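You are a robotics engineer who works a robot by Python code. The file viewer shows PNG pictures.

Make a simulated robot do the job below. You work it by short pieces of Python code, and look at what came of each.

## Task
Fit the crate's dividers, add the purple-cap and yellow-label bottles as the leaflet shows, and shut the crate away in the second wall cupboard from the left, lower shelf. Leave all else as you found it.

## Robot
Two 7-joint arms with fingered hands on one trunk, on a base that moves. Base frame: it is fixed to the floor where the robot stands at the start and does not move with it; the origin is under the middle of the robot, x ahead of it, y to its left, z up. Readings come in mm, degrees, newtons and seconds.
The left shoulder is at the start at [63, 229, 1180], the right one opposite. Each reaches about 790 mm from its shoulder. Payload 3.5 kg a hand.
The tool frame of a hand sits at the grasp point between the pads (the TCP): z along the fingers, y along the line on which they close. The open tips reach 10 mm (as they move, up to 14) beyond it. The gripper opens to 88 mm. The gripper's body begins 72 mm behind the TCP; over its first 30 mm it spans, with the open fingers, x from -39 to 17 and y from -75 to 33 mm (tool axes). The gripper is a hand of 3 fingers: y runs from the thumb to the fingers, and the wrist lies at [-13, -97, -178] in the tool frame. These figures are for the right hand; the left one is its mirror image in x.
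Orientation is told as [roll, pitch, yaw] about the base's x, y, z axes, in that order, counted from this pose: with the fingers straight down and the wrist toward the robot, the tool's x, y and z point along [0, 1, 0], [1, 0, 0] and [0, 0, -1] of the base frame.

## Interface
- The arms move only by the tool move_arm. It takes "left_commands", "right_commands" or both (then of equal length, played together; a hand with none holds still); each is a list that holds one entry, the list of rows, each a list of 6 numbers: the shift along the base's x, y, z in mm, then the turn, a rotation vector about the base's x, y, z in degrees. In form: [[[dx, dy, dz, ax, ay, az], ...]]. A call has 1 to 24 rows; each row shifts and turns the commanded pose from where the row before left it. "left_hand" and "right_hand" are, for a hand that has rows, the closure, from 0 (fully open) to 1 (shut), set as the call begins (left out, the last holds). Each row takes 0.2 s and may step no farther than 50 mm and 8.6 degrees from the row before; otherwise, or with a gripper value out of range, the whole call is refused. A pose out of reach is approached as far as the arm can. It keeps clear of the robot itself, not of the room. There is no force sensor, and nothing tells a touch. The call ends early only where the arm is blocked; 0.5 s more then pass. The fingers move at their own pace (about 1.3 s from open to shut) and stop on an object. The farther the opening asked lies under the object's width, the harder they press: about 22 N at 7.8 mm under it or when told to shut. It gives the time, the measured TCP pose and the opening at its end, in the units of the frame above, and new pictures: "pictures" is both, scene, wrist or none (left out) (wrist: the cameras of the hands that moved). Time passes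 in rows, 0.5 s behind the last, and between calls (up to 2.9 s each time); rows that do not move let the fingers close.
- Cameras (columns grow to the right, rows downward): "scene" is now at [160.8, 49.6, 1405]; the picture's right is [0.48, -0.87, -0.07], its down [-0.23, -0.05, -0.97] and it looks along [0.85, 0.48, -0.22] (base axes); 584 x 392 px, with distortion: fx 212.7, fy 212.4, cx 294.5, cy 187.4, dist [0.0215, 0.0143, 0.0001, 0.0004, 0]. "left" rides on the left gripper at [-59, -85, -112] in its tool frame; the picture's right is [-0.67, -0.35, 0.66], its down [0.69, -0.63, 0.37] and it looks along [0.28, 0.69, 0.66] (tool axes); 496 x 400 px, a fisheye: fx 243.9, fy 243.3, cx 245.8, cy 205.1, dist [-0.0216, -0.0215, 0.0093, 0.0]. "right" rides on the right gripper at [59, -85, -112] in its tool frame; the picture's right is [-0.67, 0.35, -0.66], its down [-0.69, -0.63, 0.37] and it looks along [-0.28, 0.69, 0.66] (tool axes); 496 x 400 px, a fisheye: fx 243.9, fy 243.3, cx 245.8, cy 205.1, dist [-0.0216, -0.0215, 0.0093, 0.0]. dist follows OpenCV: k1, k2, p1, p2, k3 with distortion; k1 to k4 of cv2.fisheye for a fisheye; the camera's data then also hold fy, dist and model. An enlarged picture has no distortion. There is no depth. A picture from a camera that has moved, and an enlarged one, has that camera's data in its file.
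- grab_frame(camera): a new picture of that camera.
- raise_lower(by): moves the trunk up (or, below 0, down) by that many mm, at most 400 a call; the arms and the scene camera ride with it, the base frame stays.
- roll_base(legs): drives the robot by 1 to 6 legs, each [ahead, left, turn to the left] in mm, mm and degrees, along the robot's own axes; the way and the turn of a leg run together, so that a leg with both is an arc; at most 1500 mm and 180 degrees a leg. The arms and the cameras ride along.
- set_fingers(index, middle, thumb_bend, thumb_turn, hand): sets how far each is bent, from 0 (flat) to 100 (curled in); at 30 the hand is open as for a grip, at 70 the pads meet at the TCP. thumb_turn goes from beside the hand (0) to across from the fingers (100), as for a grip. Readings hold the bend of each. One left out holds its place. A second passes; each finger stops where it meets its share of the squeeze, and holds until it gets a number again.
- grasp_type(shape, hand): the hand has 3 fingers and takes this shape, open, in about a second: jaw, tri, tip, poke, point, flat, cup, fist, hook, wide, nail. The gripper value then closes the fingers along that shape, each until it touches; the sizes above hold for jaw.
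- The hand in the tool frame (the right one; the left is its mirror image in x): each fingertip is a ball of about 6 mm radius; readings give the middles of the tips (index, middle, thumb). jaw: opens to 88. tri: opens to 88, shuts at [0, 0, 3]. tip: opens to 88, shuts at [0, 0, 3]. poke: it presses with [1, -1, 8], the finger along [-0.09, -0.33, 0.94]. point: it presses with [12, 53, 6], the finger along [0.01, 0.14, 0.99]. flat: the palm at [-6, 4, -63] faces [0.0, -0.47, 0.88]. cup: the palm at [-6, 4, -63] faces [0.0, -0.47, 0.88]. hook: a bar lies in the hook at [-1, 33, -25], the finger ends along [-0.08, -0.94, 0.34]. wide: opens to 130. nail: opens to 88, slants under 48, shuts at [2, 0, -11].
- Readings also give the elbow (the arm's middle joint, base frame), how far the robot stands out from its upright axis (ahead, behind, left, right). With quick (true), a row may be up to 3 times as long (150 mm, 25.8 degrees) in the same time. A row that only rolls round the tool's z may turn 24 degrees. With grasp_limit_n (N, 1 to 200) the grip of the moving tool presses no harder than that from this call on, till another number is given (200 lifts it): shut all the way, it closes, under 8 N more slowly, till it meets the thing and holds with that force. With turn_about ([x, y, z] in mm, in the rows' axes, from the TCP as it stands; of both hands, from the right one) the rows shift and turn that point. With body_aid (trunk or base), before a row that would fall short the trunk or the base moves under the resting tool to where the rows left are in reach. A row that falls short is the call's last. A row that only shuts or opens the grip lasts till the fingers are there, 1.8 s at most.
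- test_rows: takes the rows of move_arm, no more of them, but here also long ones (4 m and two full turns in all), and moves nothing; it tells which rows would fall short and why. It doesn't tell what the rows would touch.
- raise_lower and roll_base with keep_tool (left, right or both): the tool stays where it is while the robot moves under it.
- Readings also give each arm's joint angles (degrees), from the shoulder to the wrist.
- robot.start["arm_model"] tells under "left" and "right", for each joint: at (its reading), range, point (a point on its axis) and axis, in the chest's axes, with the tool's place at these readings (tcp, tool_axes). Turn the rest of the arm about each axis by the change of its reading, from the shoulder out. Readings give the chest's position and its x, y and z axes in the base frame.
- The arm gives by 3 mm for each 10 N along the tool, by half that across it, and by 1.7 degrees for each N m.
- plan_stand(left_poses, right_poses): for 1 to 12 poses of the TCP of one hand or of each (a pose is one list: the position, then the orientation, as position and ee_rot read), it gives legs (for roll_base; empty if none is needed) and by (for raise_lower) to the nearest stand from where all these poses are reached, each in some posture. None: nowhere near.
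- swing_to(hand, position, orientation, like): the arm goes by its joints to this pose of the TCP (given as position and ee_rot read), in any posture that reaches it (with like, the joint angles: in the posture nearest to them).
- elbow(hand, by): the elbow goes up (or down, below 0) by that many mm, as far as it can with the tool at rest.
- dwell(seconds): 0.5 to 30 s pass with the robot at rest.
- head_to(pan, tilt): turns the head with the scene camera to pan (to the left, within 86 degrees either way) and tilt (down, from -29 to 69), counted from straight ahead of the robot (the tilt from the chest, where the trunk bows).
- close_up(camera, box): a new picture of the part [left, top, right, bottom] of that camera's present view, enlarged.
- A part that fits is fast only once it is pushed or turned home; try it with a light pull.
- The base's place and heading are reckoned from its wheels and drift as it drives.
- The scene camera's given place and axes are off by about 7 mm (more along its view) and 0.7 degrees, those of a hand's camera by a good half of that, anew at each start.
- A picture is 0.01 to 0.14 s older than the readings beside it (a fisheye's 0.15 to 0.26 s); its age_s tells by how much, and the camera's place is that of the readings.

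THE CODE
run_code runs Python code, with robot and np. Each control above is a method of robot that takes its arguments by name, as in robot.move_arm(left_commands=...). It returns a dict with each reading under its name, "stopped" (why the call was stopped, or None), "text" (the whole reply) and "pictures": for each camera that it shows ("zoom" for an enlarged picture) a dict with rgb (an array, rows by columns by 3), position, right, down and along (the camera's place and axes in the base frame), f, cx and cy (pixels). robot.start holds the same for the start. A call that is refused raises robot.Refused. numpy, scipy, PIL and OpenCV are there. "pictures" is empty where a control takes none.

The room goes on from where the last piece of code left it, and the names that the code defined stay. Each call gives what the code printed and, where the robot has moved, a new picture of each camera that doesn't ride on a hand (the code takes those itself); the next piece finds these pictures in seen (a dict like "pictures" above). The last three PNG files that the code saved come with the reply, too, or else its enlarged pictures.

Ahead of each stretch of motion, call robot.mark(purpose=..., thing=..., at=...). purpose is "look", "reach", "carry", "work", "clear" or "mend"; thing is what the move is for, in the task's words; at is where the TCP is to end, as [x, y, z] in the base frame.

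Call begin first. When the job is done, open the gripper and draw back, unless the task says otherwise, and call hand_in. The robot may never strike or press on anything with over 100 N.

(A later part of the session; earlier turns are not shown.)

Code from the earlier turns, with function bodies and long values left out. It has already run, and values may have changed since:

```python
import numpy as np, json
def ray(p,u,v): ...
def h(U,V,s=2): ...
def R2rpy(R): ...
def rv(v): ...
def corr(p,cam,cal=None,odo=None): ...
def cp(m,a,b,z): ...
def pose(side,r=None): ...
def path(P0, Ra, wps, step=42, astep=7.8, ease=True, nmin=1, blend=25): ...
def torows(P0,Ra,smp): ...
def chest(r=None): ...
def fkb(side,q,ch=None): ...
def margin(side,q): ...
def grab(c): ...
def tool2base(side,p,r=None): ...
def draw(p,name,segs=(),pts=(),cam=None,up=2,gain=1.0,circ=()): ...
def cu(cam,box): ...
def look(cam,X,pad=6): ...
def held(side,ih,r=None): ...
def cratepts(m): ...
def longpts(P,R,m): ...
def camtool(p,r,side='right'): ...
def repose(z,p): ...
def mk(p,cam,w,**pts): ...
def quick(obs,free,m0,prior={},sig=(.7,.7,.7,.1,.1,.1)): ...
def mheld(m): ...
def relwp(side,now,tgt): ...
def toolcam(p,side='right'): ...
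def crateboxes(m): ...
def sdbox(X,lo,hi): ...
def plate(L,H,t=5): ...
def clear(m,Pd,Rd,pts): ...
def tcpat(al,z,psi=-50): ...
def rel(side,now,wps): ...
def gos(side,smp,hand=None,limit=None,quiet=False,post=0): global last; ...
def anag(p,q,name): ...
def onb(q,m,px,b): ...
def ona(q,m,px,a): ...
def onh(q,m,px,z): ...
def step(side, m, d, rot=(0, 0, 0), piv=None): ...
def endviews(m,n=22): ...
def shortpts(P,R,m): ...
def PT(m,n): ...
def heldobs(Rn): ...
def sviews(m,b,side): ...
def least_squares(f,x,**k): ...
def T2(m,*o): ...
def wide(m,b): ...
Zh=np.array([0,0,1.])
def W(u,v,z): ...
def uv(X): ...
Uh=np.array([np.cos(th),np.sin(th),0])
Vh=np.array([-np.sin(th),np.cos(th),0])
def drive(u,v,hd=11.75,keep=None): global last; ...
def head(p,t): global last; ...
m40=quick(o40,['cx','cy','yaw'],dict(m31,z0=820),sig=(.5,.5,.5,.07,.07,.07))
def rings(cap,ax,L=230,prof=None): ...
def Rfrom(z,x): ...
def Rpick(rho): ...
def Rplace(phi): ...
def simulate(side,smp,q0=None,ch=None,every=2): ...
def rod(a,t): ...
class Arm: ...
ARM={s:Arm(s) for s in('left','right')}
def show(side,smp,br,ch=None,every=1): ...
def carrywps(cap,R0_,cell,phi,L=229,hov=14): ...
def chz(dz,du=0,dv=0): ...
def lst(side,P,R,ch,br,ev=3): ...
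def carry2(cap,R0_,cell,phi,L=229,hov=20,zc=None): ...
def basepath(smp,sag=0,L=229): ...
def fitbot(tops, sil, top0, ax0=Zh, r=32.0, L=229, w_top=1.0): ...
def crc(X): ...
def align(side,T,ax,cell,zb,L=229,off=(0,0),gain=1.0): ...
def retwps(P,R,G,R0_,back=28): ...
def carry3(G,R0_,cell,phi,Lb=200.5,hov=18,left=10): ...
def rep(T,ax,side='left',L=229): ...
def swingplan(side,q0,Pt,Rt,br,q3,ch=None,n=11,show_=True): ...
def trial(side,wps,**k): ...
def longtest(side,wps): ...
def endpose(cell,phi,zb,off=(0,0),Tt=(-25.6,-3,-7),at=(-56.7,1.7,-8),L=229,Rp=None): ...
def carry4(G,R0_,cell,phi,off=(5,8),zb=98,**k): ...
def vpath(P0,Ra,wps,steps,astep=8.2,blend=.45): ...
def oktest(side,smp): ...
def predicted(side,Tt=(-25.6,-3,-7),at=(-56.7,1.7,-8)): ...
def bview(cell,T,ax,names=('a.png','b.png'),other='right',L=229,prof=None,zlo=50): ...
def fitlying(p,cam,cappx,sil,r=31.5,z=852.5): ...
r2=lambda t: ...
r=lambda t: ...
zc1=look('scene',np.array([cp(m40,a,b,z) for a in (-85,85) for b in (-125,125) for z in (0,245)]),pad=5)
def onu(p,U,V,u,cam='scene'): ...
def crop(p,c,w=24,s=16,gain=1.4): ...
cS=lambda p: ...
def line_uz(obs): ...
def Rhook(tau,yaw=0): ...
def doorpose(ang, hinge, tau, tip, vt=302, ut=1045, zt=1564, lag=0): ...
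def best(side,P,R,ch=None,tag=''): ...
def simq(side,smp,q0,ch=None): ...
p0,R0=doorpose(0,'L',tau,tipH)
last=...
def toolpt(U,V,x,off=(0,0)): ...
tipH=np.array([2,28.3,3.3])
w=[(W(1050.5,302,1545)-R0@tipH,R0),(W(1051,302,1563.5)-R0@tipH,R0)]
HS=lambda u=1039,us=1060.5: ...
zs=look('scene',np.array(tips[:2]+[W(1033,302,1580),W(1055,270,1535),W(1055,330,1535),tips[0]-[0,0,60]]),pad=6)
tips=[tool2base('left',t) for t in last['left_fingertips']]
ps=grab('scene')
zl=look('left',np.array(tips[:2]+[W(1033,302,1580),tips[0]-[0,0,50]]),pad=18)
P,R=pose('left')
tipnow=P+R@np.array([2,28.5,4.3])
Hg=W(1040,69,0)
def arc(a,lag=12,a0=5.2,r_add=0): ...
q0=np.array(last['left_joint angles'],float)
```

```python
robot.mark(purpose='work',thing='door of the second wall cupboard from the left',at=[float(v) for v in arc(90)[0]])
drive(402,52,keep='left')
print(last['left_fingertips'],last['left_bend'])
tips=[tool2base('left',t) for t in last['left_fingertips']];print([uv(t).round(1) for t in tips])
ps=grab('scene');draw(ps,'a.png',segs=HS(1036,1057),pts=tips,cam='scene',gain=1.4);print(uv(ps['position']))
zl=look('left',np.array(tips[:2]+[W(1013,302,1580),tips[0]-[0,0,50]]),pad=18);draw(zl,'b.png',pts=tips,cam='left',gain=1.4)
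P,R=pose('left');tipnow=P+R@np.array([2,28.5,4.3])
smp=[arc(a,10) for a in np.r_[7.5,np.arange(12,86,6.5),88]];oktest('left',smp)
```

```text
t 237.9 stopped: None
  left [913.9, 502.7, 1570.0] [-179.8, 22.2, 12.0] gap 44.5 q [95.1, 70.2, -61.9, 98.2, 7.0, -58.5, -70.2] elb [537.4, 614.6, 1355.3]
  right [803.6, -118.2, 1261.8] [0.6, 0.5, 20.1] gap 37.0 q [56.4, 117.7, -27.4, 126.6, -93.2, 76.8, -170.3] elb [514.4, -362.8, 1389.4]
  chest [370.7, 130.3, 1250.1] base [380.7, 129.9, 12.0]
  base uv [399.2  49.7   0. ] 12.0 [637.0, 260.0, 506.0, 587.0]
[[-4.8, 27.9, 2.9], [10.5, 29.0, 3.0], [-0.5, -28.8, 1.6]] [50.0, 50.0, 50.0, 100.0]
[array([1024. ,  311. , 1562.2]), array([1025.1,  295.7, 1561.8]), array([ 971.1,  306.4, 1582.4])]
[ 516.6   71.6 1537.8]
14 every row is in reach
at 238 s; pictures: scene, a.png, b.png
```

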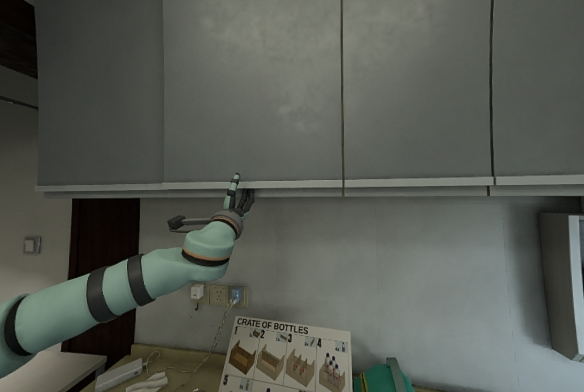

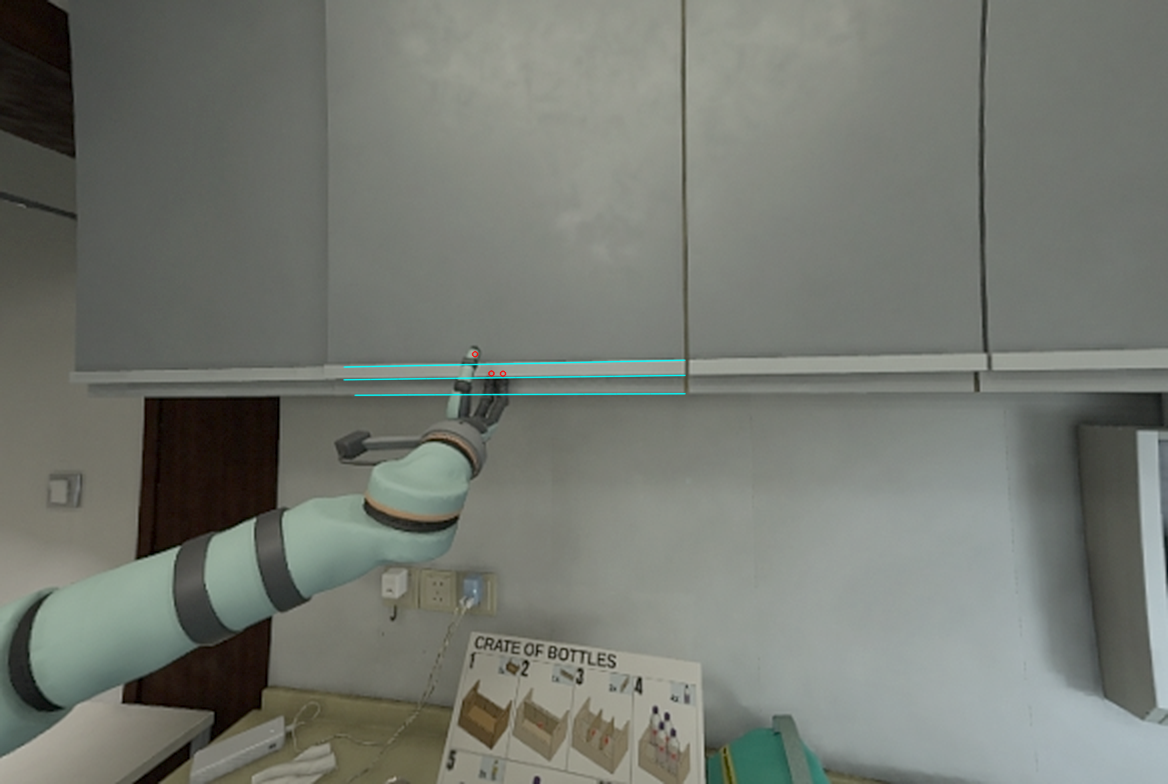

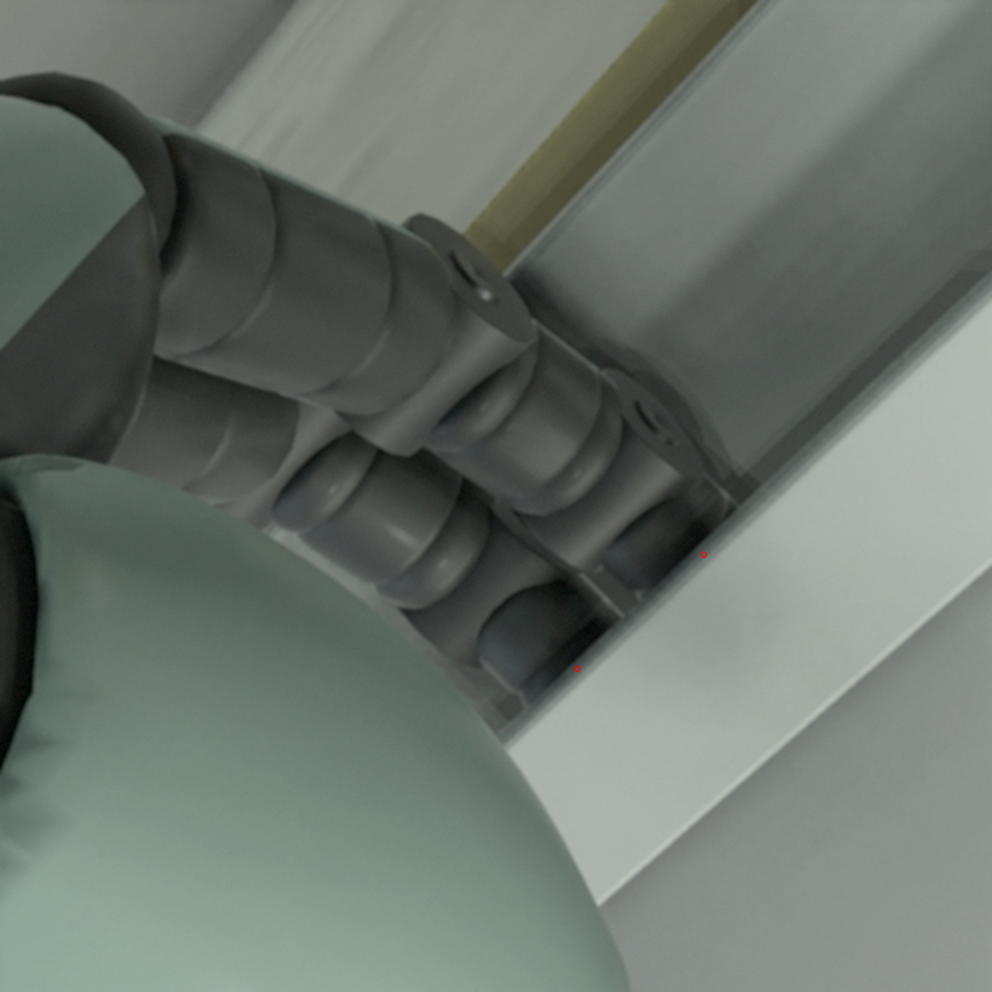

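```python
angs=[7,10.5,15.5,21.5,28,34.5,41,47.5,54,60.5,66.5,72,76.5,80,82]
smp=[arc(a,9) for a in angs]
smp=[(p_+[0,0,1.0],R_) for p_,R_ in smp]
if oktest('left',smp):
    gos('left',smp,post=1)
    print(last['left_fingertips'],last['left_bend'])
    tips=[tool2base('left',t) for t in last['left_fingertips']];print([uv(t).round(1) for t in tips])
    ps=grab('scene');draw(ps,'a.png',pts=tips,cam='scene',gain=1.4)
    pl=grab('left');draw(pl,'b.png',pts=tips,cam='left',gain=1.4)
```

```text
15 every row is in reach
t 241.5 stopped: None
  left [763.8, 239.9, 1572.2] [-179.5, 22.0, 85.2] gap 44.1 q [100.2, 3.0, -40.8, 72.9, -10.1, -158.3, -93.6] elb [676.8, 318.4, 1303.1]
  chest [370.1, 128.0, 1253.6] base [380.8, 130.1, 12.0]
[[-4.8, 27.9, 2.9], [9.7, 28.4, 2.2], [-0.5, -28.8, 1.6]] [50.0, 50.0, 50.0, 100.0]
[array([ 799.8,  106.5, 1564.5]), array([ 813.7,  102.6, 1563.5]), array([ 788.7,   54.4, 1584.5])]
at 241 s; pictures: scene, a.png, b.png
```

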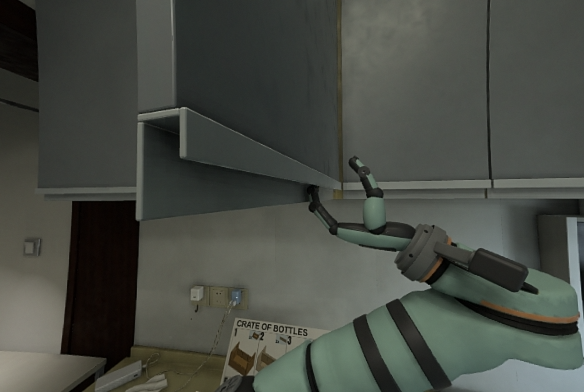

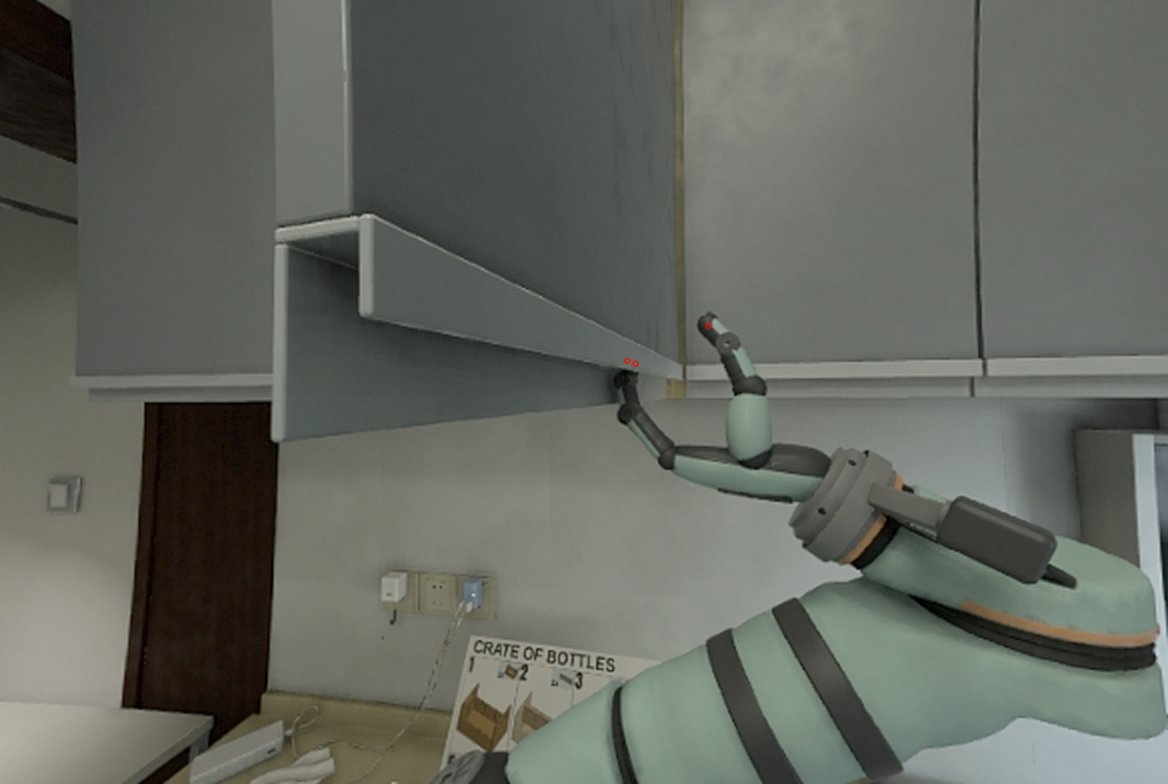

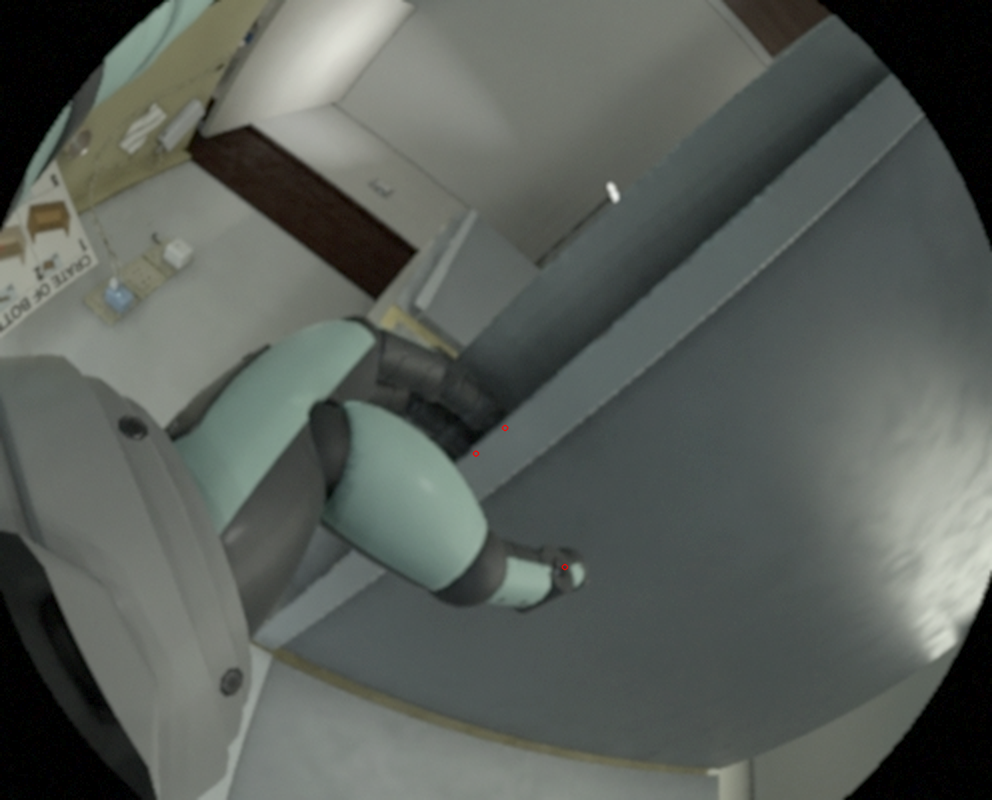

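```python
def doorinfo():
    print('  tips',last['left_fingertips'][:2],last['left_bend'])
    tips=[tool2base('left',t) for t in last['left_fingertips']];print('  ',[uv(t).round(1) for t in tips[:2]]);return tips
smp=[(arc(a,9)[0]+[0,0,1.],arc(a,9)[1]) for a in (84,87,89.5,91)]
if oktest('left',smp):
    gos('left',smp,post=1);tips=doorinfo()
    ps=grab('scene');draw(ps,'a.png',pts=tips,cam='scene',gain=1.4)
    smp=[(arc(a,9+(a-91)*.5)[0]+[0,0,1.],arc(a,9+(a-91)*.5)[1]) for a in (93,96,99,102)];oktest('left',smp)
```

```text
4 every row is in reach
t 242.6 stopped: None
  left [774.0, 205.6, 1571.2] [179.7, 22.4, 93.7] gap 44.2 q [105.1, -5.6, -36.3, 53.7, -15.3, -161.1, -87.2] elb [665.5, 272.9, 1316.9]
  chest [369.0, 126.7, 1254.2] base [380.8, 130.0, 12.0]
  tips [[-4.8, 27.9, 2.9], [9.7, 28.4, 2.2]] [50.0, 50.0, 50.0, 100.0]
   [array([ 798.6,   71. , 1563.2]), array([ 813. ,   69.2, 1562.5])]
4 left hand would fall short: row 2, 3, 4 (row 2: the arm would meet the robot's body; short by 8.0 mm and 1.0 degrees; no clear posture reaches the last pose from here; it does with the base 0.0 mm ahe
at 243 s; pictures: scene, a.png
```

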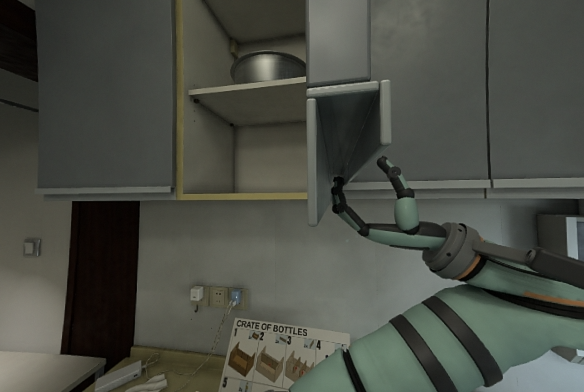

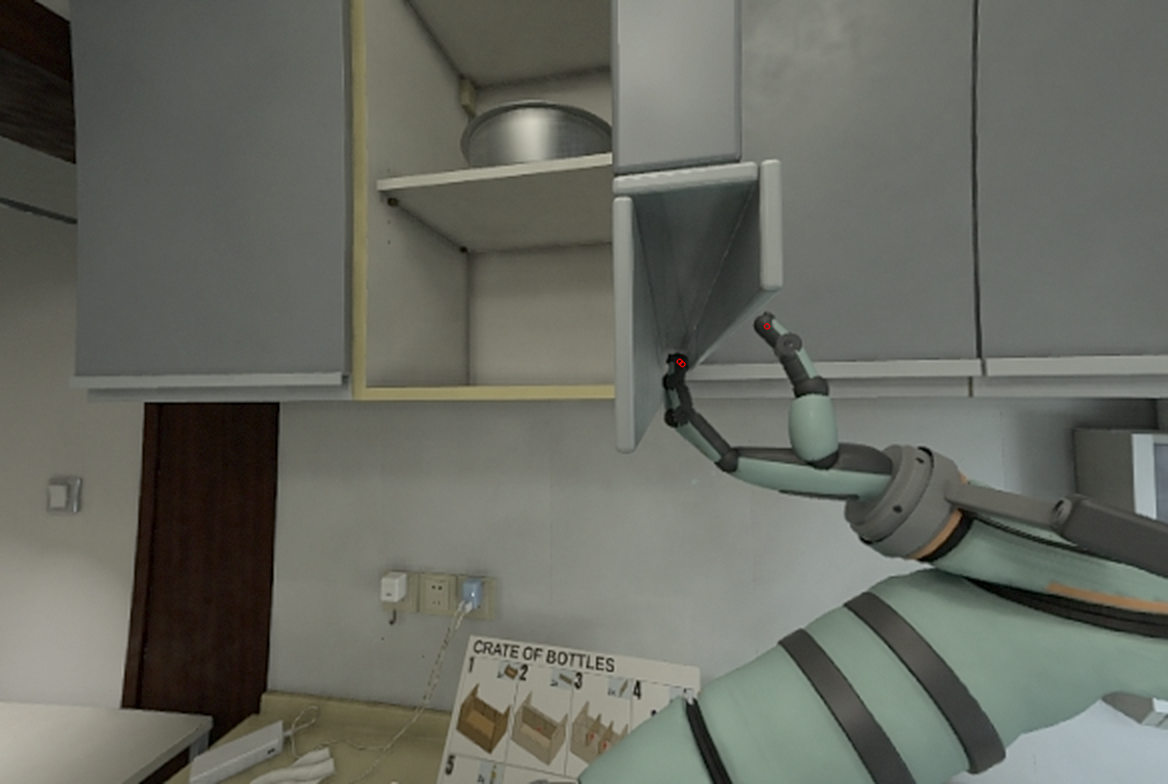

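```python
for lagf in (1.0,1.3,1.6):
    smp=[(arc(a,9+(a-91)*lagf)[0]+[0,0,1.],arc(a,9+(a-91)*lagf)[1]) for a in (93,95.5,98,100)];oktest('left',smp)
zi=cu('scene',[165,70,320,205]);draw(zi,'a.png',gain=1.4)
pr_=grab('right');draw(pr_,'b.png',gain=1.4)
pl=grab('left');draw(pl,'c.png',gain=1.4)
```

```text
4 left hand would fall short: row 2, 3, 4 (row 2: the arm would meet the robot's body; short by 4.0 mm and 0.0 degrees; no clear posture reaches the last pose from here; it does with the base 0.0 mm ahe
4 left hand would fall short: row 3, 4 (row 3: the arm would meet the robot's body; short by 11.0 mm and 1.0 degrees; no clear posture reaches the last pose from here; it does with the base 0.0 mm ahead
4 left hand would fall short: row 3, 4 (row 3: the arm would meet the robot's body; short by 9.0 mm and 1.0 degrees; no clear posture reaches the last pose from here; it does with the base 0.0 mm ahead
at 243 s; pictures: scene, a.png, b.png, c.png
```

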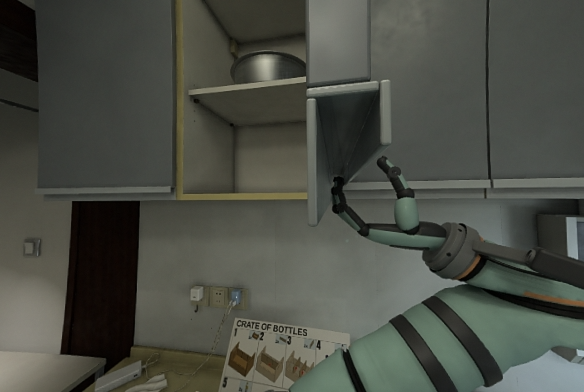

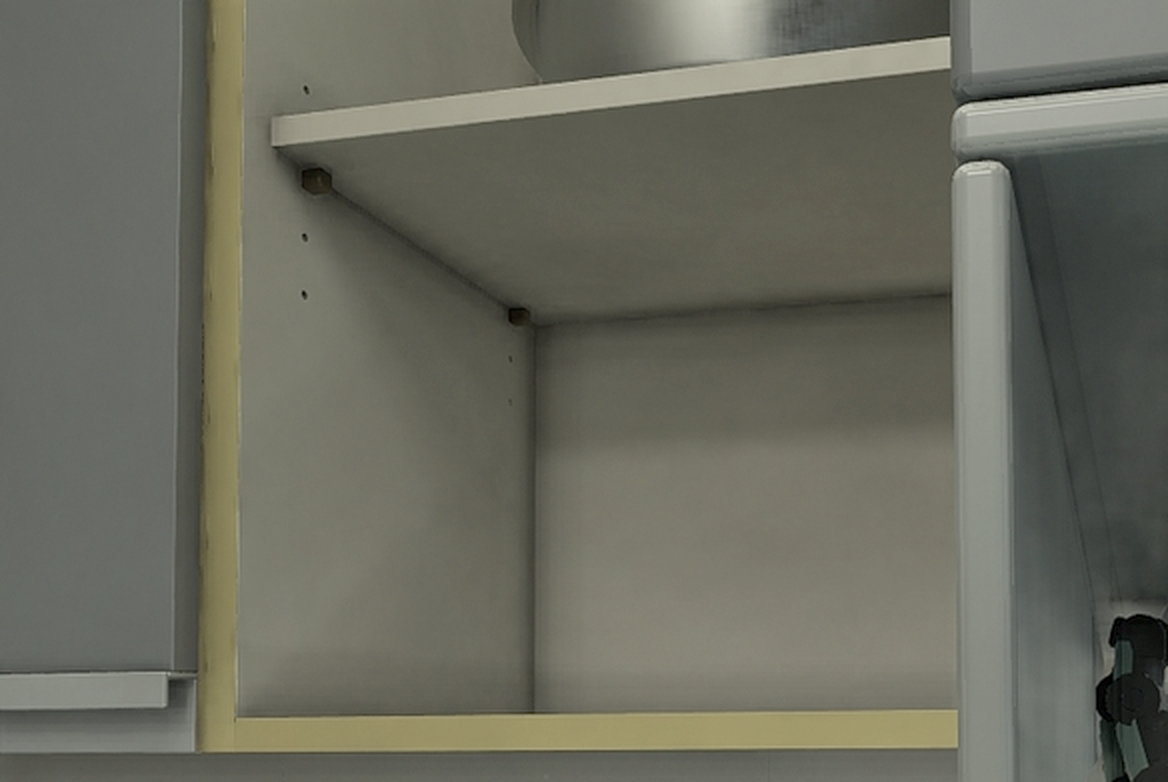

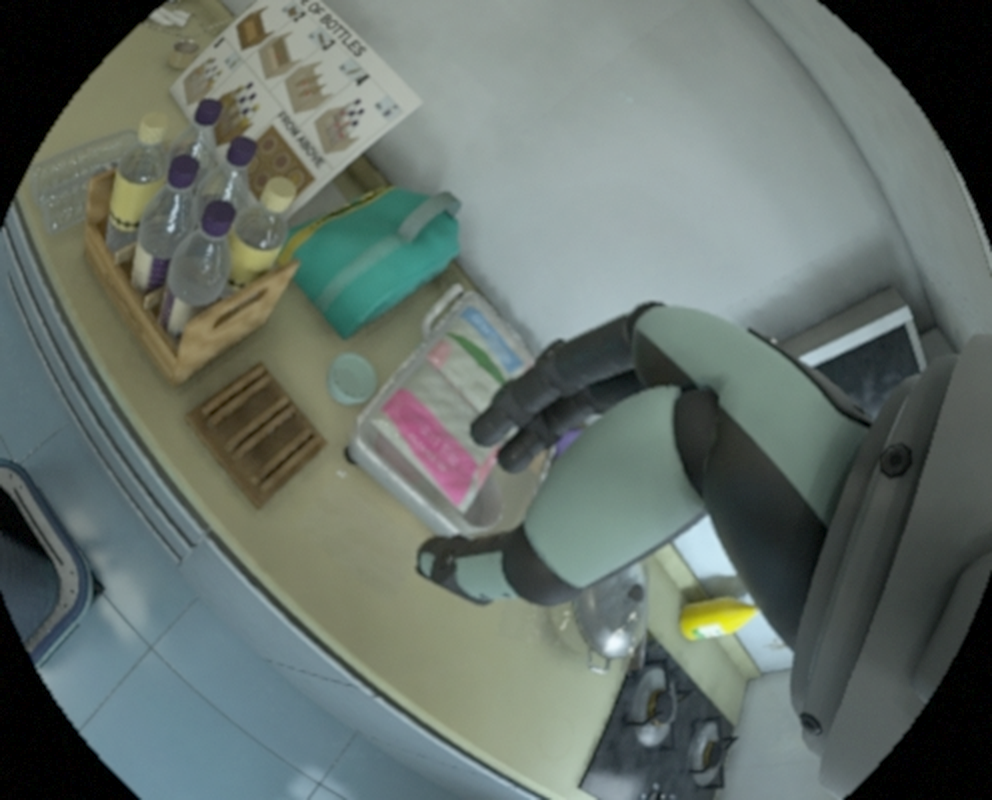

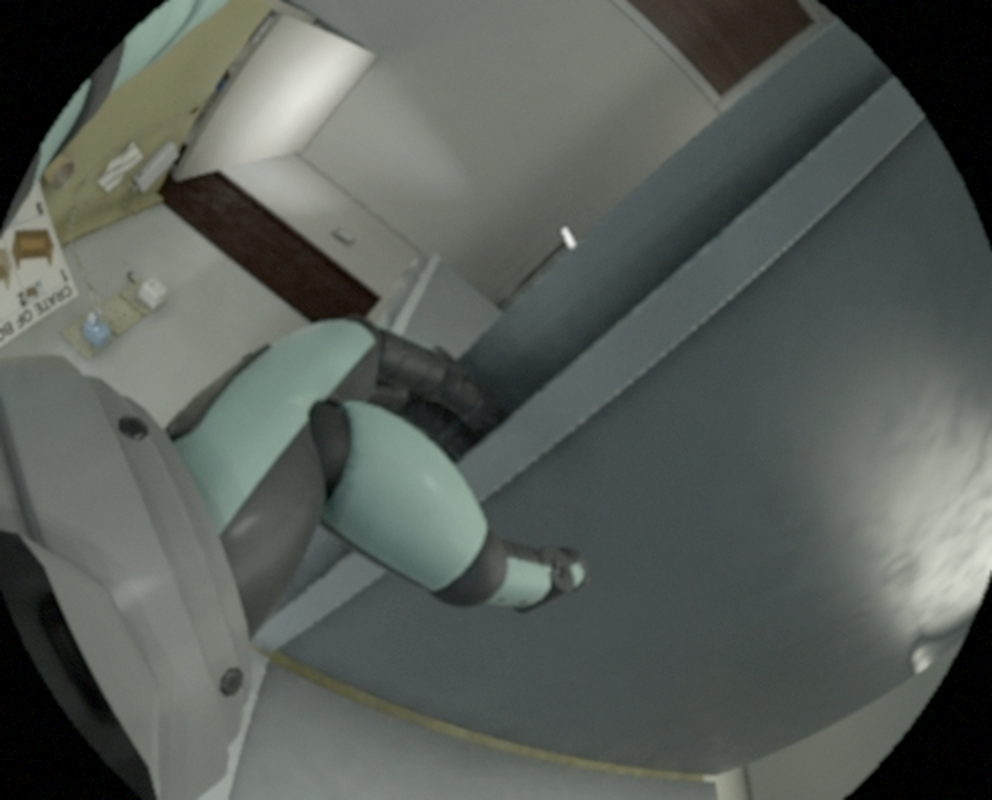

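```python
qi=corr(zi,'scene')
def onv(q,U,V,v):
    o,d=ray(q,*h(U,V));return uv(o+d*(v-o@Vh)/(d@Vh))
for u_ in (1056,1060):
    print(u_,'outer L bottom',onu(zi,200,752,u_).round(1),'inner L floor',onu(zi,237,717,u_).round(1),'floor R',onu(zi,950,710,u_).round(1))
vL=onu(zi,237,717,1058)[1]
print('shelf front under',onv(qi,272,146,vL).round(1),'top',onv(qi,272,117,vL).round(1),'back corner',onv(qi,535,326,vL).round(1),onv(qi,534,713,vL).round(1),'pin',onv(qi,316,182,vL-5).round(1))
qs=corr(ps,'scene')
# door's free edge
for n,U,V in (('strip bottom inner',616,450),('lip bottom outer',782,288),('lip top',780,161)):
    o,d=ray(qs,*h(U,V));print(n,[uv(o+d*(u_-o@Uh)/(d@Uh)).round(1) for u_ in (570,578)])
```

```text
1056 outer L bottom [1056.   538.  1534.9] inner L floor [1056.   516.9 1552.3] floor R [1056.   155.9 1552. ]
1060 outer L bottom [1060.   541.5 1534.8] inner L floor [1060.   520.2 1552.4] floor R [1060.   156.5 1552.1]
shelf front under [1078.1  518.5 1854. ] top [1077.8  518.5 1869.4] back corner [1365.5  518.5 1849.9] [1366.3  518.5 1558. ] pin [1106.9  513.5 1846.7]
strip bottom inner [array([ 570. ,   78.7, 1536. ]), array([ 578. ,   79.9, 1534.9])]
lip bottom outer [array([ 570. ,   58.6, 1555.7]), array([ 578. ,   56.8, 1557.5])]
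lip top [array([ 570. ,   58.6, 1571. ]), array([ 578. ,   56.8, 1575.1])]
at 243 s; pictures: none, as the robot has not moved
```

```python
P,R=pose('left')
zh=cu('scene',[315,140,584,320])
G_=[]
for y in range(-120,81,20): G_.append((P+R@np.array([-3,y,-200.]),P+R@np.array([-3,y,20.])))
for z in range(-200,21,20): G_.append((P+R@np.array([-3,-120.,z]),P+R@np.array([-3,80.,z])))
draw(zh,'a.png',segs=G_,pts=[P,P+R@np.array([13,-97,-178.]),P+R@np.array([-3,80,20.])],cam='scene',gain=1.6)
draw(zh,'b.png',cam='scene',gain=1.6)
```

```text
at 243 s; pictures: a.png, b.png
```

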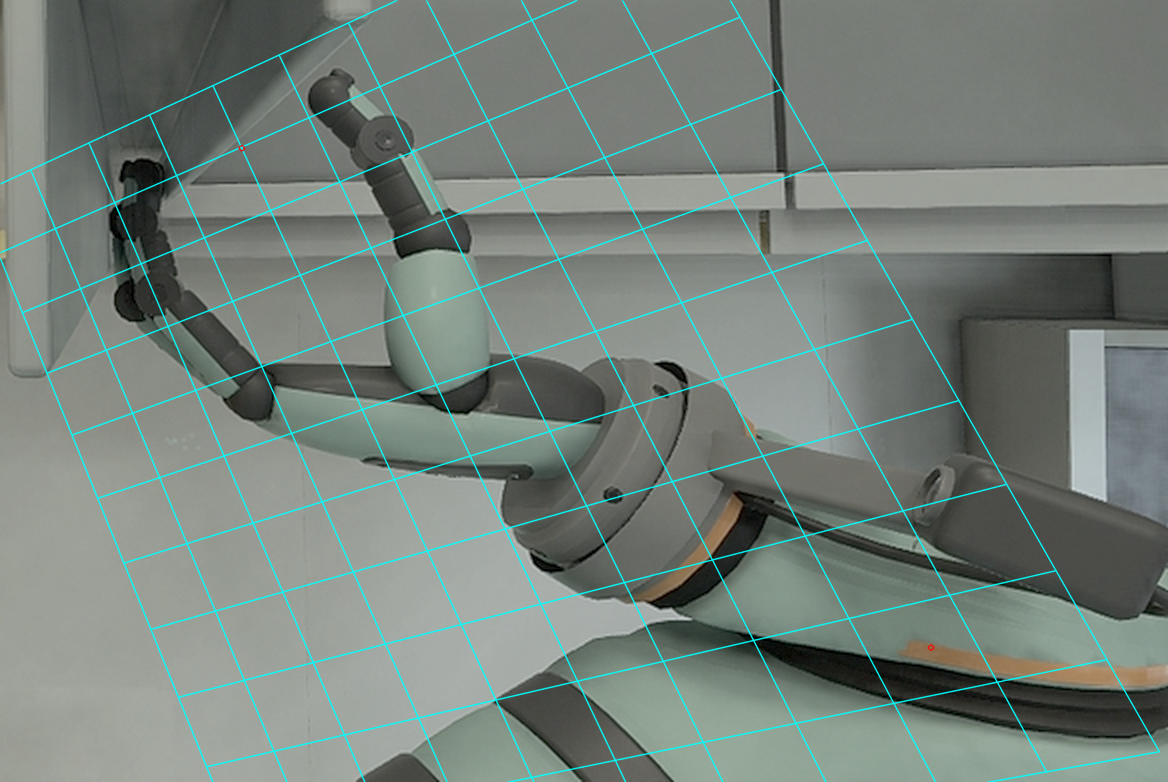

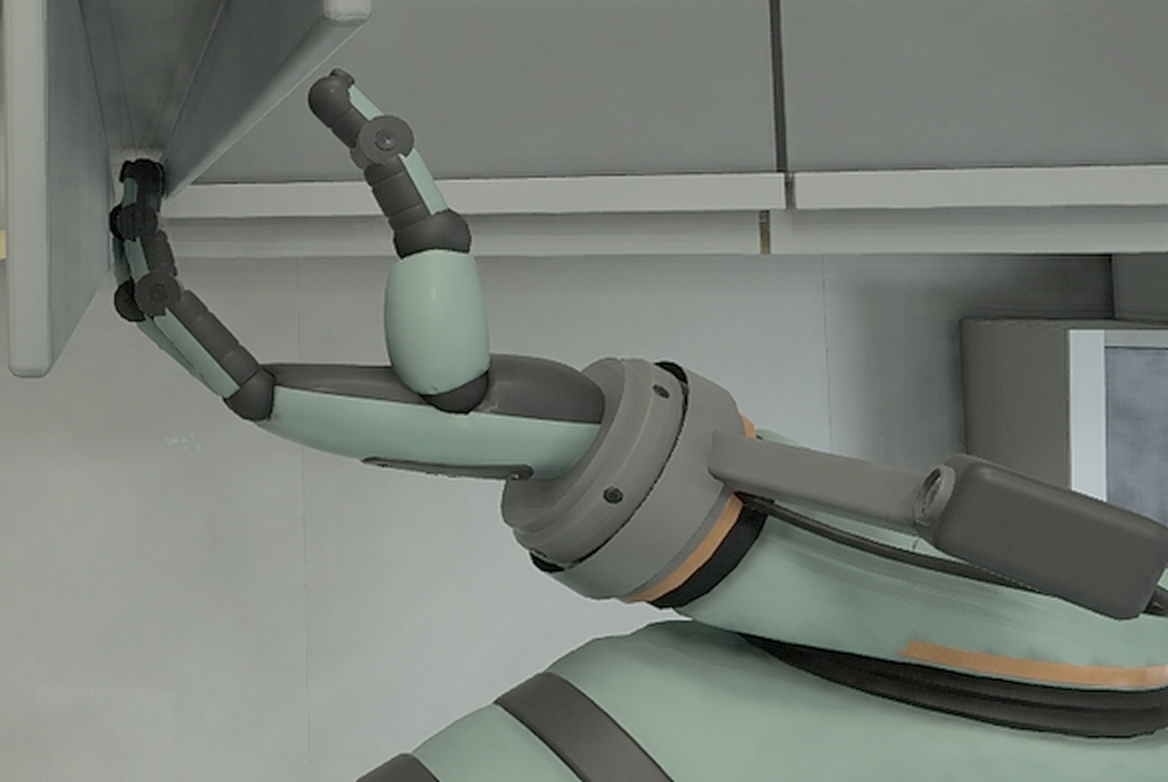

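```python
qh_=corr(zh,'scene')
def tp(U,V,x=0):
    o,d=ray(qh_,*h(U,V));ot=(o-P)@R;dt=d@R;return (ot+dt*(x-ot[0])/dt[0]).round(0)[1:]
for n,U,V,x in (('tip',143,178,-5),('DIP',140,218,-12),('PIP',156,293,-16),('MCP',250,395,-15),('palm1',300,362,0),('palm2',520,355,0),('palm3',600,385,0),('back1',300,440,0),('back2',400,472,0),('back3',500,478,0),('ring in1',625,358,11),('ring in2',680,362,11),('ring in3',737,400,11),('ring out1',503,500,11),('ring out2',535,565,11),('ring out3',620,600,11),('wrist out',800,665,13),('wrist out2',1100,735,13),('wrist in',800,440,13),('thumb base',455,400,-15),('thumb MCP',432,232,-8),('thumb tip',332,95,0)):
    print(n,tp(U,V,x))
```

```text
tip [29.  3.]
DIP [34. -8.]
PIP [ 37. -30.]
MCP [ 25. -65.]
palm1 [ 10. -63.]
palm2 [-42. -80.]
palm3 [-56. -94.]
back1 [ 19. -83.]
back2 [ -2. -99.]
back3 [ -25. -108.]
ring in1 [-66. -92.]
ring in2 [-77. -97.]
ring in3 [ -85. -110.]
ring out1 [ -24. -117.]
ring out2 [ -24. -136.]
ring out3 [ -39. -150.]
wrist out [ -70. -176.]
wrist out2 [-118. -204.]
wrist in [ -93. -124.]
thumb base [-22. -83.]
thumb MCP [-35. -42.]
thumb tip [-28.   3.]
at 243 s; pictures: none, as the robot has not moved
```

```python
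def Rgrasp(side,yawc,psi=23,pitch=0):
    s=1 if side=='left' else -1;ps_=np.radians(psi)
    es=np.array([np.cos(ps_),s*np.sin(ps_),0]);en=np.array([np.sin(ps_),-s*np.cos(ps_),0])
    z=.425*es+.905*en;z/=np.linalg.norm(z)
    return rv([0,0,yawc])@rv([0,pitch,0])@Rfrom(z,-Zh*s)
TIP=lambda side:np.array([-5. if side=='left' else 5.,28.5,3.])
def gpose(side,C,yawc,out=0,fwd=0,up=0,psi=23,pitch=0,bt=104,zt=109):
    s=1 if side=='left' else -1;R_=Rgrasp(side,yawc,psi,pitch)
    return C+rv([0,0,yawc])@np.array([fwd,s*(bt+out),zt+up])-R_@TIP(side),R_
C0=cp(m40,0,0,0);yc=m40['yaw']
def chat(bu,bv,dz):
    c=chest();b=uv(np.r_[last['robot x, y, heading'][:2],0]);return (c[0]+W(bu-b[0],bv-b[1],dz),c[1])
def best2(side,P_,R_,ch,tag=''):
    s=tag
    for br in (-1,1):
        so=ARM[side].sols(P_,R_,ch,br);sg=1 if side=='left' else -1
        so=[r_ for r_ in so if abs(r_[0][2])<=75]
        if not so: s+=f' | br{br} none';continue
        b=max(so,key=lambda r_:r_[1]);s+=f' | br{br} m{b[1]:.0f} q{b[0].round(0).astype(int).tolist()} e{uv(b[2]).round(0).astype(int).tolist()}'
    print(s)
for pitch in (0,12):
  for side in ('left','right'):
    print(side,'pitch',pitch)
    best2(side,*gpose(side,C0,yc,pitch=pitch),chest(),'pick ')
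    best2(side,*gpose(side,W(880,50,960),11.75,pitch=pitch),chest(),'lift ')
    best2(side,*gpose(side,W(940,303,1565),11.75,pitch=pitch),chat(450,380,130),'front')
    best2(side,*gpose(side,W(1165,303,1555),11.75,pitch=pitch),chat(450,380,130),'place')
```

```text
left pitch 0
pick  | br-1 m35 q[32, 31, -72, 89, -37, -78, -137] e[592, 404, 1026] | br1 m54 q[32, 31, -72, 89, 99, 78, -1] e[592, 404, 1026]
lift  | br-1 m21 q[-5, 0, -24, 123, -27, -35, 129] e[411, 280, 952] | br1 m21 q[-5, 0, -24, 123, 134, 35, -69] e[411, 280, 952]
front | br-1 m18 q[128, 55, -72, 112, 77, -101, -154] e[694, 717, 1611] | br1 m26 q[93, 18, -18, 110, 132, 138, -106] e[796, 595, 1430]
place | br-1 m33 q[97, 12, -12, 58, 19, -71, 139] e[792, 564, 1442] | br1 m20 q[97, -3, 18, 58, 142, 68, -98] e[776, 501, 1425]
right pitch 0
pick  | br-1 m36 q[34, 33, -72, 88, -42, -69, -136] e[598, -317, 1033] | br1 m56 q[34, 33, -72, 88, 100, 69, 6] e[598, -317, 1033]
lift  | br-1 m21 q[-5, 0, -24, 123, -27, -35, 128] e[410, -178, 951] | br1 m21 q[-5, 0, -24, 123, 135, 35, -70] e[410, -178, 951]
front | br-1 m21 q[86, 5, 18, 120, 51, -143, 142] e[793, 196, 1379] | br1 m23 q[83, 24, 6, 120, 138, 141, -128] e[795, 105, 1387]
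place | br-1 m47 q[87, 24, 0, 70, 33, -74, 123] e[796, 113, 1409] | br1 m20 q[98, -3, 48, 70, 143, 73, -133] e[780, 245, 1424]
left pitch 12
pick  | br-1 m25 q[36, 35, -72, 99, -18, -79, -147] e[606, 421, 1046] | br1 m46 q[18, 24, -48, 98, 116, 59, -24] e[529, 387, 987]
lift  | br-1 m15 q[0, 0, -24, 129, -8, -60, 126] e[435, 280, 952] | br1 m15 q[0, 0, -24, 129, 140, 60, -86] e[435, 280, 952]
front | br-1 m12 q[112, 42, -42, 103, 90, -128, -160] e[752, 678, 1552] | br1 m16 q[103, 27, -24, 102, 146, 148, -101] e[784, 624, 1495]
place | br-1 m34 q[106, 11, -6, 46, 28, -81, 137] e[779, 545, 1488] | br1 m23 q[120, 31, -72, 46, -141, 64, -58] e[753, 604, 1566]
right pitch 12
pick  | br-1 m27 q[6, 7, -24, 96, -30, -30, 145] e[470, -216, 954] | br1 m43 q[32, 36, -66, 97, 121, 65, -10] e[593, -331, 1038]
lift  | br-1 m15 q[-1, -1, -24, 129, -9, -60, 125] e[434, -176, 951] | br1 m15 q[-1, -1, -24, 129, 139, 60, -87] e[434, -176, 951]
front | br-1 m10 q[107, -13, 42, 112, 25, -148, 119] e[749, 305, 1449] | br1 m28 q[128, 81, -72, 113, -136, 86, -50] e[618, -68, 1584]
place | br-1 m46 q[95, 25, 0, 60, 41, -88, 126] e[792, 122, 1456] | br1 m32 q[115, 53, -72, 61, -132, 59, -65] e[734, 36, 1557]
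at 243 s; pictures: none, as the robot has not moved
```

```python
def doorclear(side,q_,ch):
    pts=fkb(side,q_,ch)[2];S_,E_,W_=[uv(pts[i]) for i in (1,3,5)];best_=1e9
    for A,B in ((S_,E_),(E_,W_)):
        for t in np.linspace(0,1,12):
            X=A+(B-A)*t;d=np.array([max(578-X[0],0,X[0]-1058),max(56-X[1],0,X[1]-80),max(1535-X[2],0)]);best_=min(best_,np.linalg.norm(d))
    return best_
def carrysim(side,q3,pitch,bu,bv,br=1,verbose=False,psi=23):
    g=lambda C,y:gpose(side,C,y,pitch=pitch,psi=psi)
    so=ARM[side].sols(*g(C0,yc),chest(),br);q=min(so,key=lambda r_:abs(r_[0][2]-q3))[0]
    b0=uv(np.r_[last['robot x, y, heading'][:2],0])
    c1=W(b0[0]+962-bu,b0[1]+303-bv,1080)
    s1=path(*g(C0,yc),[g(C0+[0,0,100],yc),g(c1,11.75)]);Q1,E1=simq(side,s1,q,chest())
    ch=chat(bu,bv,130);c2=W(962,303,1210)
    s2=path(*g(c2,11.75),[g(W(962,303,1570),11.75),g(W(1160,303,1570),11.75),g(W(1160,303,1552),11.75)]);Q2,E2=simq(side,s2,Q1[-1],ch)
    Q=np.r_[Q1,Q2];m=min(margin(side,x) for x in Q);dc=min(doorclear(side,x,ch) for x in Q2)
    print(side,'q3',q3,'pitch',pitch,(bu,bv),'e',round(max(E1.max(),E2.max()),1),'m',round(m),'dq',np.abs(np.diff(Q,axis=0)).max().round(0),'door',round(dc),'qend',Q[-1].round(0),'elb',uv(fkb(side,Q[-1],ch)[2][3]).round(0))
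    if verbose:
        for x in Q[::3]: print('    ',x.round(0))
for bv in (330,380):
  for pitch in (0,):
    for side in ('left','right'):
        for q3 in (-70,-45,-20): carrysim(side,q3,pitch,440,bv)
```

```text
left q3 -70 pitch 0 (440, 330) e 0.0 m 8 dq 11.0 door 354 qend [ 92.   8.   6.  63. 155.  71. -95.] elb [ 783.  509. 1416.]
left q3 -45 pitch 0 (440, 330) e 0.0 m 11 dq 12.0 door 354 qend [ 93.   6.  10.  63. 152.  71. -98.] elb [ 781.  498. 1414.]
left q3 -20 pitch 0 (440, 330) e 0.2 m 13 dq 21.0 door 354 qend [  93.    4.   13.   63.  150.   71. -100.] elb [ 779.  491. 1413.]
right q3 -70 pitch 0 (440, 330) e 0.0 m 0 dq 11.0 door 7 qend [  90.   12.    8.   67.  159.   73. -102.] elb [ 787.  123. 1406.]
right q3 -45 pitch 0 (440, 330) e 0.0 m 6 dq 11.0 door 17 qend [  90.   10.   12.   67.  157.   73. -104.] elb [ 786.  132. 1405.]
right q3 -20 pitch 0 (440, 330) e 0.2 m 8 dq 19.0 door 29 qend [  90.    8.   15.   67.  155.   73. -106.] elb [ 784.  140. 1405.]
left q3 -70 pitch 0 (440, 380) e 0.0 m 13 dq 12.0 door 354 qend [ 96.   4.   4.  56. 150.  69. -89.] elb [ 776.  531. 1430.]
left q3 -45 pitch 0 (440, 380) e 0.0 m 15 dq 12.0 door 354 qend [ 96.   2.   7.  56. 148.  68. -91.] elb [ 774.  524. 1428.]
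left q3 -20 pitch 0 (440, 380) e 0.2 m 16 dq 21.0 door 354 qend [ 96.   1.   9.  56. 147.  68. -92.] elb [ 773.  521. 1428.]
right q3 -70 pitch 0 (440, 380) e 0.3 m 0 dq 26.0 door 30 qend [  89.   12.   19.   69.  159.   75. -113.] elb [ 787.  168. 1401.]
right q3 -45 pitch 0 (440, 380) e 0.1 m 0 dq 14.0 door 30 qend [  89.   12.   19.   69.  159.   75. -113.] elb [ 787.  168. 1401.]
right q3 -20 pitch 0 (440, 380) e 0.2 m 0 dq 19.0 door 30 qend [  89.   12.   19.   69.  159.   75. -113.] elb [ 787.  168. 1401.]
at 243 s; pictures: none, as the robot has not moved
```

```python
def table(side,poses,ch,br,ev=2):
    for P_,R_ in poses:
        so=ARM[side].sols(P_,R_,ch,br)
        print(uv(P_).round(0),' '.join(f"{r_[0][2]:.0f}:m{r_[1]:.0f}/d{doorclear(side,r_[0],ch):.0f}" for r_ in so[::ev] if -75<=r_[0][2]<=75 and r_[1]>0))
for br in (1,-1):
    print('br',br);ch=chat(440,380,130)
    table('right',[gpose('right',W(962,303,z),11.75) for z in (1150,1300,1400,1500,1570)]+[gpose('right',W(u_,303,1570),11.75) for u_ in (1060,1160)],ch,br)
g=lambda C,y:gpose('right',C,y)
so=ARM['right'].sols(*g(W(962,303,1150),11.75),ch,1)
for q3 in (-20,10,30):
    q=min(so,key=lambda r_:abs(r_[0][2]-q3))[0]
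    s2=path(*g(W(962,303,1150),11.75),[g(W(962,303,1570),11.75),g(W(1160,303,1570),11.75)]);Q2,E2=simq('right',s2,q,ch)
    print('start q3',q3)
    for x in Q2[::3]: print('   ',x.round(0),'m',round(margin('right',x)),'d',round(doorclear('right',x,ch)),uv(fkb('right',x,ch)[2][3]).round(0))
```

```text
br 1
[ 941.  218. 1254.] -72:m15/d175 -60:m15/d185 -48:m15/d192 -36:m16/d194 -24:m16/d196 -12:m9/d197
[ 941.  218. 1404.] -72:m5/d127 -60:m5/d142 -48:m6/d154 -36:m6/d165 -24:m7/d171 -12:m7/d171 0:m7/d171 12:m4/d171
[ 941.  218. 1504.] -12:m4/d98 0:m10/d102 12:m10/d102 24:m1/d102
[ 941.  218. 1604.] -72:m1/d0 -6:m3/d49 6:m20/d78 18:m20/d92 30:m8/d92 66:m9/d0
[ 941.  218. 1674.] -72:m12/d0 -60:m9/d0 -48:m5/d0 -6:m0/d19 6:m20/d62 18:m30/d92 30:m16/d92 42:m7/d92 54:m0/d92 72:m7/d0
[1039.  218. 1674.] -72:m11/d0 -60:m8/d0 -48:m3/d0 0:m1/d52 12:m12/d81 24:m21/d92 36:m18/d92 48:m11/d92 60:m6/d92 72:m3/d92
[1139.  218. 1674.] -72:m18/d0 -60:m13/d0 -48:m7/d0 -36:m0/d8 18:m4/d89 30:m11/d92 42:m18/d92 54:m20/d92 66:m17/d92
br -1
[ 941.  218. 1254.] -72:m15/d175 -60:m15/d185 -48:m6/d192 -24:m16/d196 -12:m17/d197 0:m13/d198
[ 941.  218. 1404.] -72:m5/d127 -60:m5/d142 -48:m6/d154 -24:m0/d171 -12:m7/d171 0:m7/d171 12:m4/d171
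[ 941.  218. 1504.] -72:m8/d42 -60:m8/d52 -48:m9/d61 -36:m1/d72 -6:m10/d102 6:m10/d102 18:m9/d102 42:m2/d0 72:m10/d16
[ 941.  218. 1604.] -72:m6/d0 -60:m3/d0 -12:m3/d34 0:m16/d64 12:m20/d90 24:m15/d92 36:m3/d92 72:m10/d0
[ 941.  218. 1674.] -12:m5/d0 0:m14/d40 12:m29/d82 24:m22/d92 36:m11/d92 48:m3/d92
[1039.  218. 1674.] -60:m2/d0 -48:m6/d0 -36:m11/d0 -24:m17/d1 -12:m25/d22 0:m34/d52 12:m38/d81 24:m27/d92 36:m18/d92 48:m11/d92 60:m6/d92 72:m3/d92
[1139.  218. 1674.] -72:m15/d0 -60:m20/d0 -48:m25/d0 -36:m30/d8 -24:m36/d23 -12:m43/d41 0:m47/d61 12:m40/d80 24:m33/d92 36:m27/d92 48:m22/d92 60:m18/d92 72:m15/d92
start q3 -20
    [  9.  23. -18. 127. 147.  52. -65.] m 17 d 197 [ 531.   34. 1106.]
    [ 25.  32. -17. 136. 151.  77. -72.] m 8 d 193 [ 613.   -1. 1155.]
    [ 48.  37. -11. 135. 157. 102. -84.] m 7 d 114 [ 704.   -3. 1243.]
    [ 70.  37.  -5. 124. 159. 119. -98.] m 5 d 52 [ 760.   28. 1343.]
    [  82.   26.    2.  103.  157.  112. -109.] m 7 d 55 [ 783.   93. 1385.]
    [  89.   14.   16.   72.  159.   80. -113.] m 5 d 87 [ 787.  160. 1407.]
start q3 10
    [  6.  12. -12. 127. 155.  48. -80.] m 9 d 197 [ 516.   83. 1089.]
    [ 23.  22. -12. 136. 153.  76. -83.] m 8 d 193 [ 605.   40. 1130.]
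    [ 46.  29.  -7. 135. 154. 104. -93.] m 9 d 114 [ 706.   30. 1221.]
    [  70.   32.   -2.  124.  155.  121. -104.] m 9 d 60 [ 765.   50. 1332.]
    [  82.   23.    5.  103.  154.  113. -113.] m 10 d 63 [ 785.  108. 1381.]
    [  90.   12.   18.   72.  157.   80. -114.] m 7 d 90 [ 787.  168. 1407.]
start q3 30
    [  6.  12. -12. 127. 155.  48. -80.] m 9 d 197 [ 516.   83. 1089.]
    [ 23.  22. -12. 136. 153.  76. -83.] m 8 d 193 [ 605.   40. 1130.]
    [ 46.  29.  -7. 135. 154. 104. -93.] m 9 d 114 [ 706.   30. 1221.]
    [  70.   32.   -2.  124.  155.  121. -104.] m 9 d 60 [ 765.   50. 1332.]
    [  82.   23.    5.  103.  154.  113. -113.] m 10 d 63 [ 785.  108. 1381.]
    [  90.   12.   18.   72.  157.   80. -114.] m 7 d 90 [ 787.  168. 1407.]
at 243 s; pictures: none, as the robot has not moved
```

```python
P,R=pose('left');tipv=np.array([2,28.2,2.6]);X0=P+R@tipv
def more(dv,du,dtau,dyaw,n=4):
    out=[]
    for t in np.linspace(0,1,n+1)[1:]:
        Rr=rv([0,0,dyaw*t])@rv(R[:,0]*(-dtau*t))@R
        out.append((X0+W(du*t,dv*t,0)-Rr@tipv,Rr))
    return out
print(R2rpy(more(-40,0,-8,0)[-1][1]))
for args in ((-42,4,0,0),(-42,4,-10,0),(-42,4,-10,5),(-30,60,-8,0),(-50,-45,-8,0),(-42,4,8,0)):
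    t=robot.test_rows(left_commands=[torows(P,R,more(*args))])['text'].split('\n')[0];print(args,t[:330])
```

```text
[179.7  14.4  93.7]
(-42, 4, 0, 0) left hand would fall short: row 2, 3, 4 (row 2: the arm would meet the robot's body; short by 8.0 mm and 0.0 degrees; no clear posture reaches the last pose from here; it does with the base 0.0 mm ahead and -100.0 to the left; it does with the tool turned by [10.0, 11.0, -4.0] degrees about the base axes; with body_aid the robot
(-42, 4, -10, 0) every row is in reach
(-42, 4, -10, 5) every row is in reach
(-30, 60, -8, 0) left hand would fall short: row 3, 4 (row 3: the arm would meet the robot's body; short by 13.0 mm and 2.0 degrees; no clear posture reaches the last pose from here; it does with the base 100.0 mm ahead and 0.0 to the left; it does with the tool turned by [10.0, 11.0, -3.0] degrees about the base axes; with body_aid the robot lo
(-50, -45, -8, 0) every row is in reach
(-42, 4, 8, 0) left hand would fall short: row 1, 2, 3, 4 (row 1: the arm would meet the robot's body; short by 4.0 mm and 1.0 degrees; no clear posture reaches the last pose from here; it does with the base 0.0 mm ahead and -100.0 to the left; it does with the tool turned by [30.0, 2.0, 0.0] degrees about the base axes; with body_aid the robo
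at 243 s; pictures: scene
```

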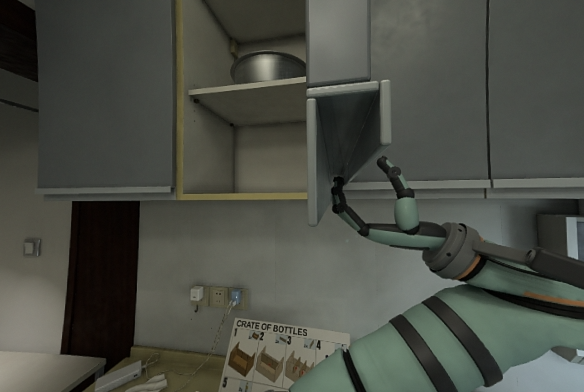

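```python
p=grab('scene');draw(p,'s.png',cam='scene',gain=1.2)
p2=grab('left');draw(p2,'l.png',gain=1.2)
print(m40)
```

```text
{'cx': np.float64(909.2843448804704), 'cy': np.float64(241.39217045023926), 'z0': 820, 'yaw': np.float64(14.790938198239887), 'L': np.float64(240.13585687304052), 'W': np.float64(161.17354672003188), 'H': np.float64(139.19692680590228), 'h': np.float64(65.13076050977504), 't': np.float64(7.293939053921946), 'tl': np.float64(3.0), 'g': np.float64(6.1639125622630955), 's': np.float64(74.07274294176801), 'dx': np.float64(935.5495757445776), 'dy': np.float64(9.492359635186968), 'dyaw': np.float64(12.407884759431909), 'dsp': np.float64(48.14774826967632), 'Ls': 149, 'Ll': np.float64(223.9592610770865), 'dt': np.float64(5.000000044267918), 'dh': np.float64(77.04395649531105), 'dz': np.float64(10.931115954012371), 'da0': np.float64(-0.16910895116607666), 'da2': np.float64(0.27785049556262786), 'db2': np.float64(-0.2522807705000128), 'Wi': np.float64(144.6214838698328), 'Li': np.float64(218.2453466550579), 'sw': np.float64(5.761804792426213), 'sz': np.float64(38.21128160082425), 'ha': np.float64(-0.18267699882081306), 'hb': np.float64(-36.48490749622268), 'hz': np.float64(69.5810893541717), 'hr': np.float64(-0.9361749116976262), 'hp': np.float64(-0.4403406175568372), 'hy': np.float64(1.2097485636899608)}
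at 243 s; pictures: s.png, l.png
```

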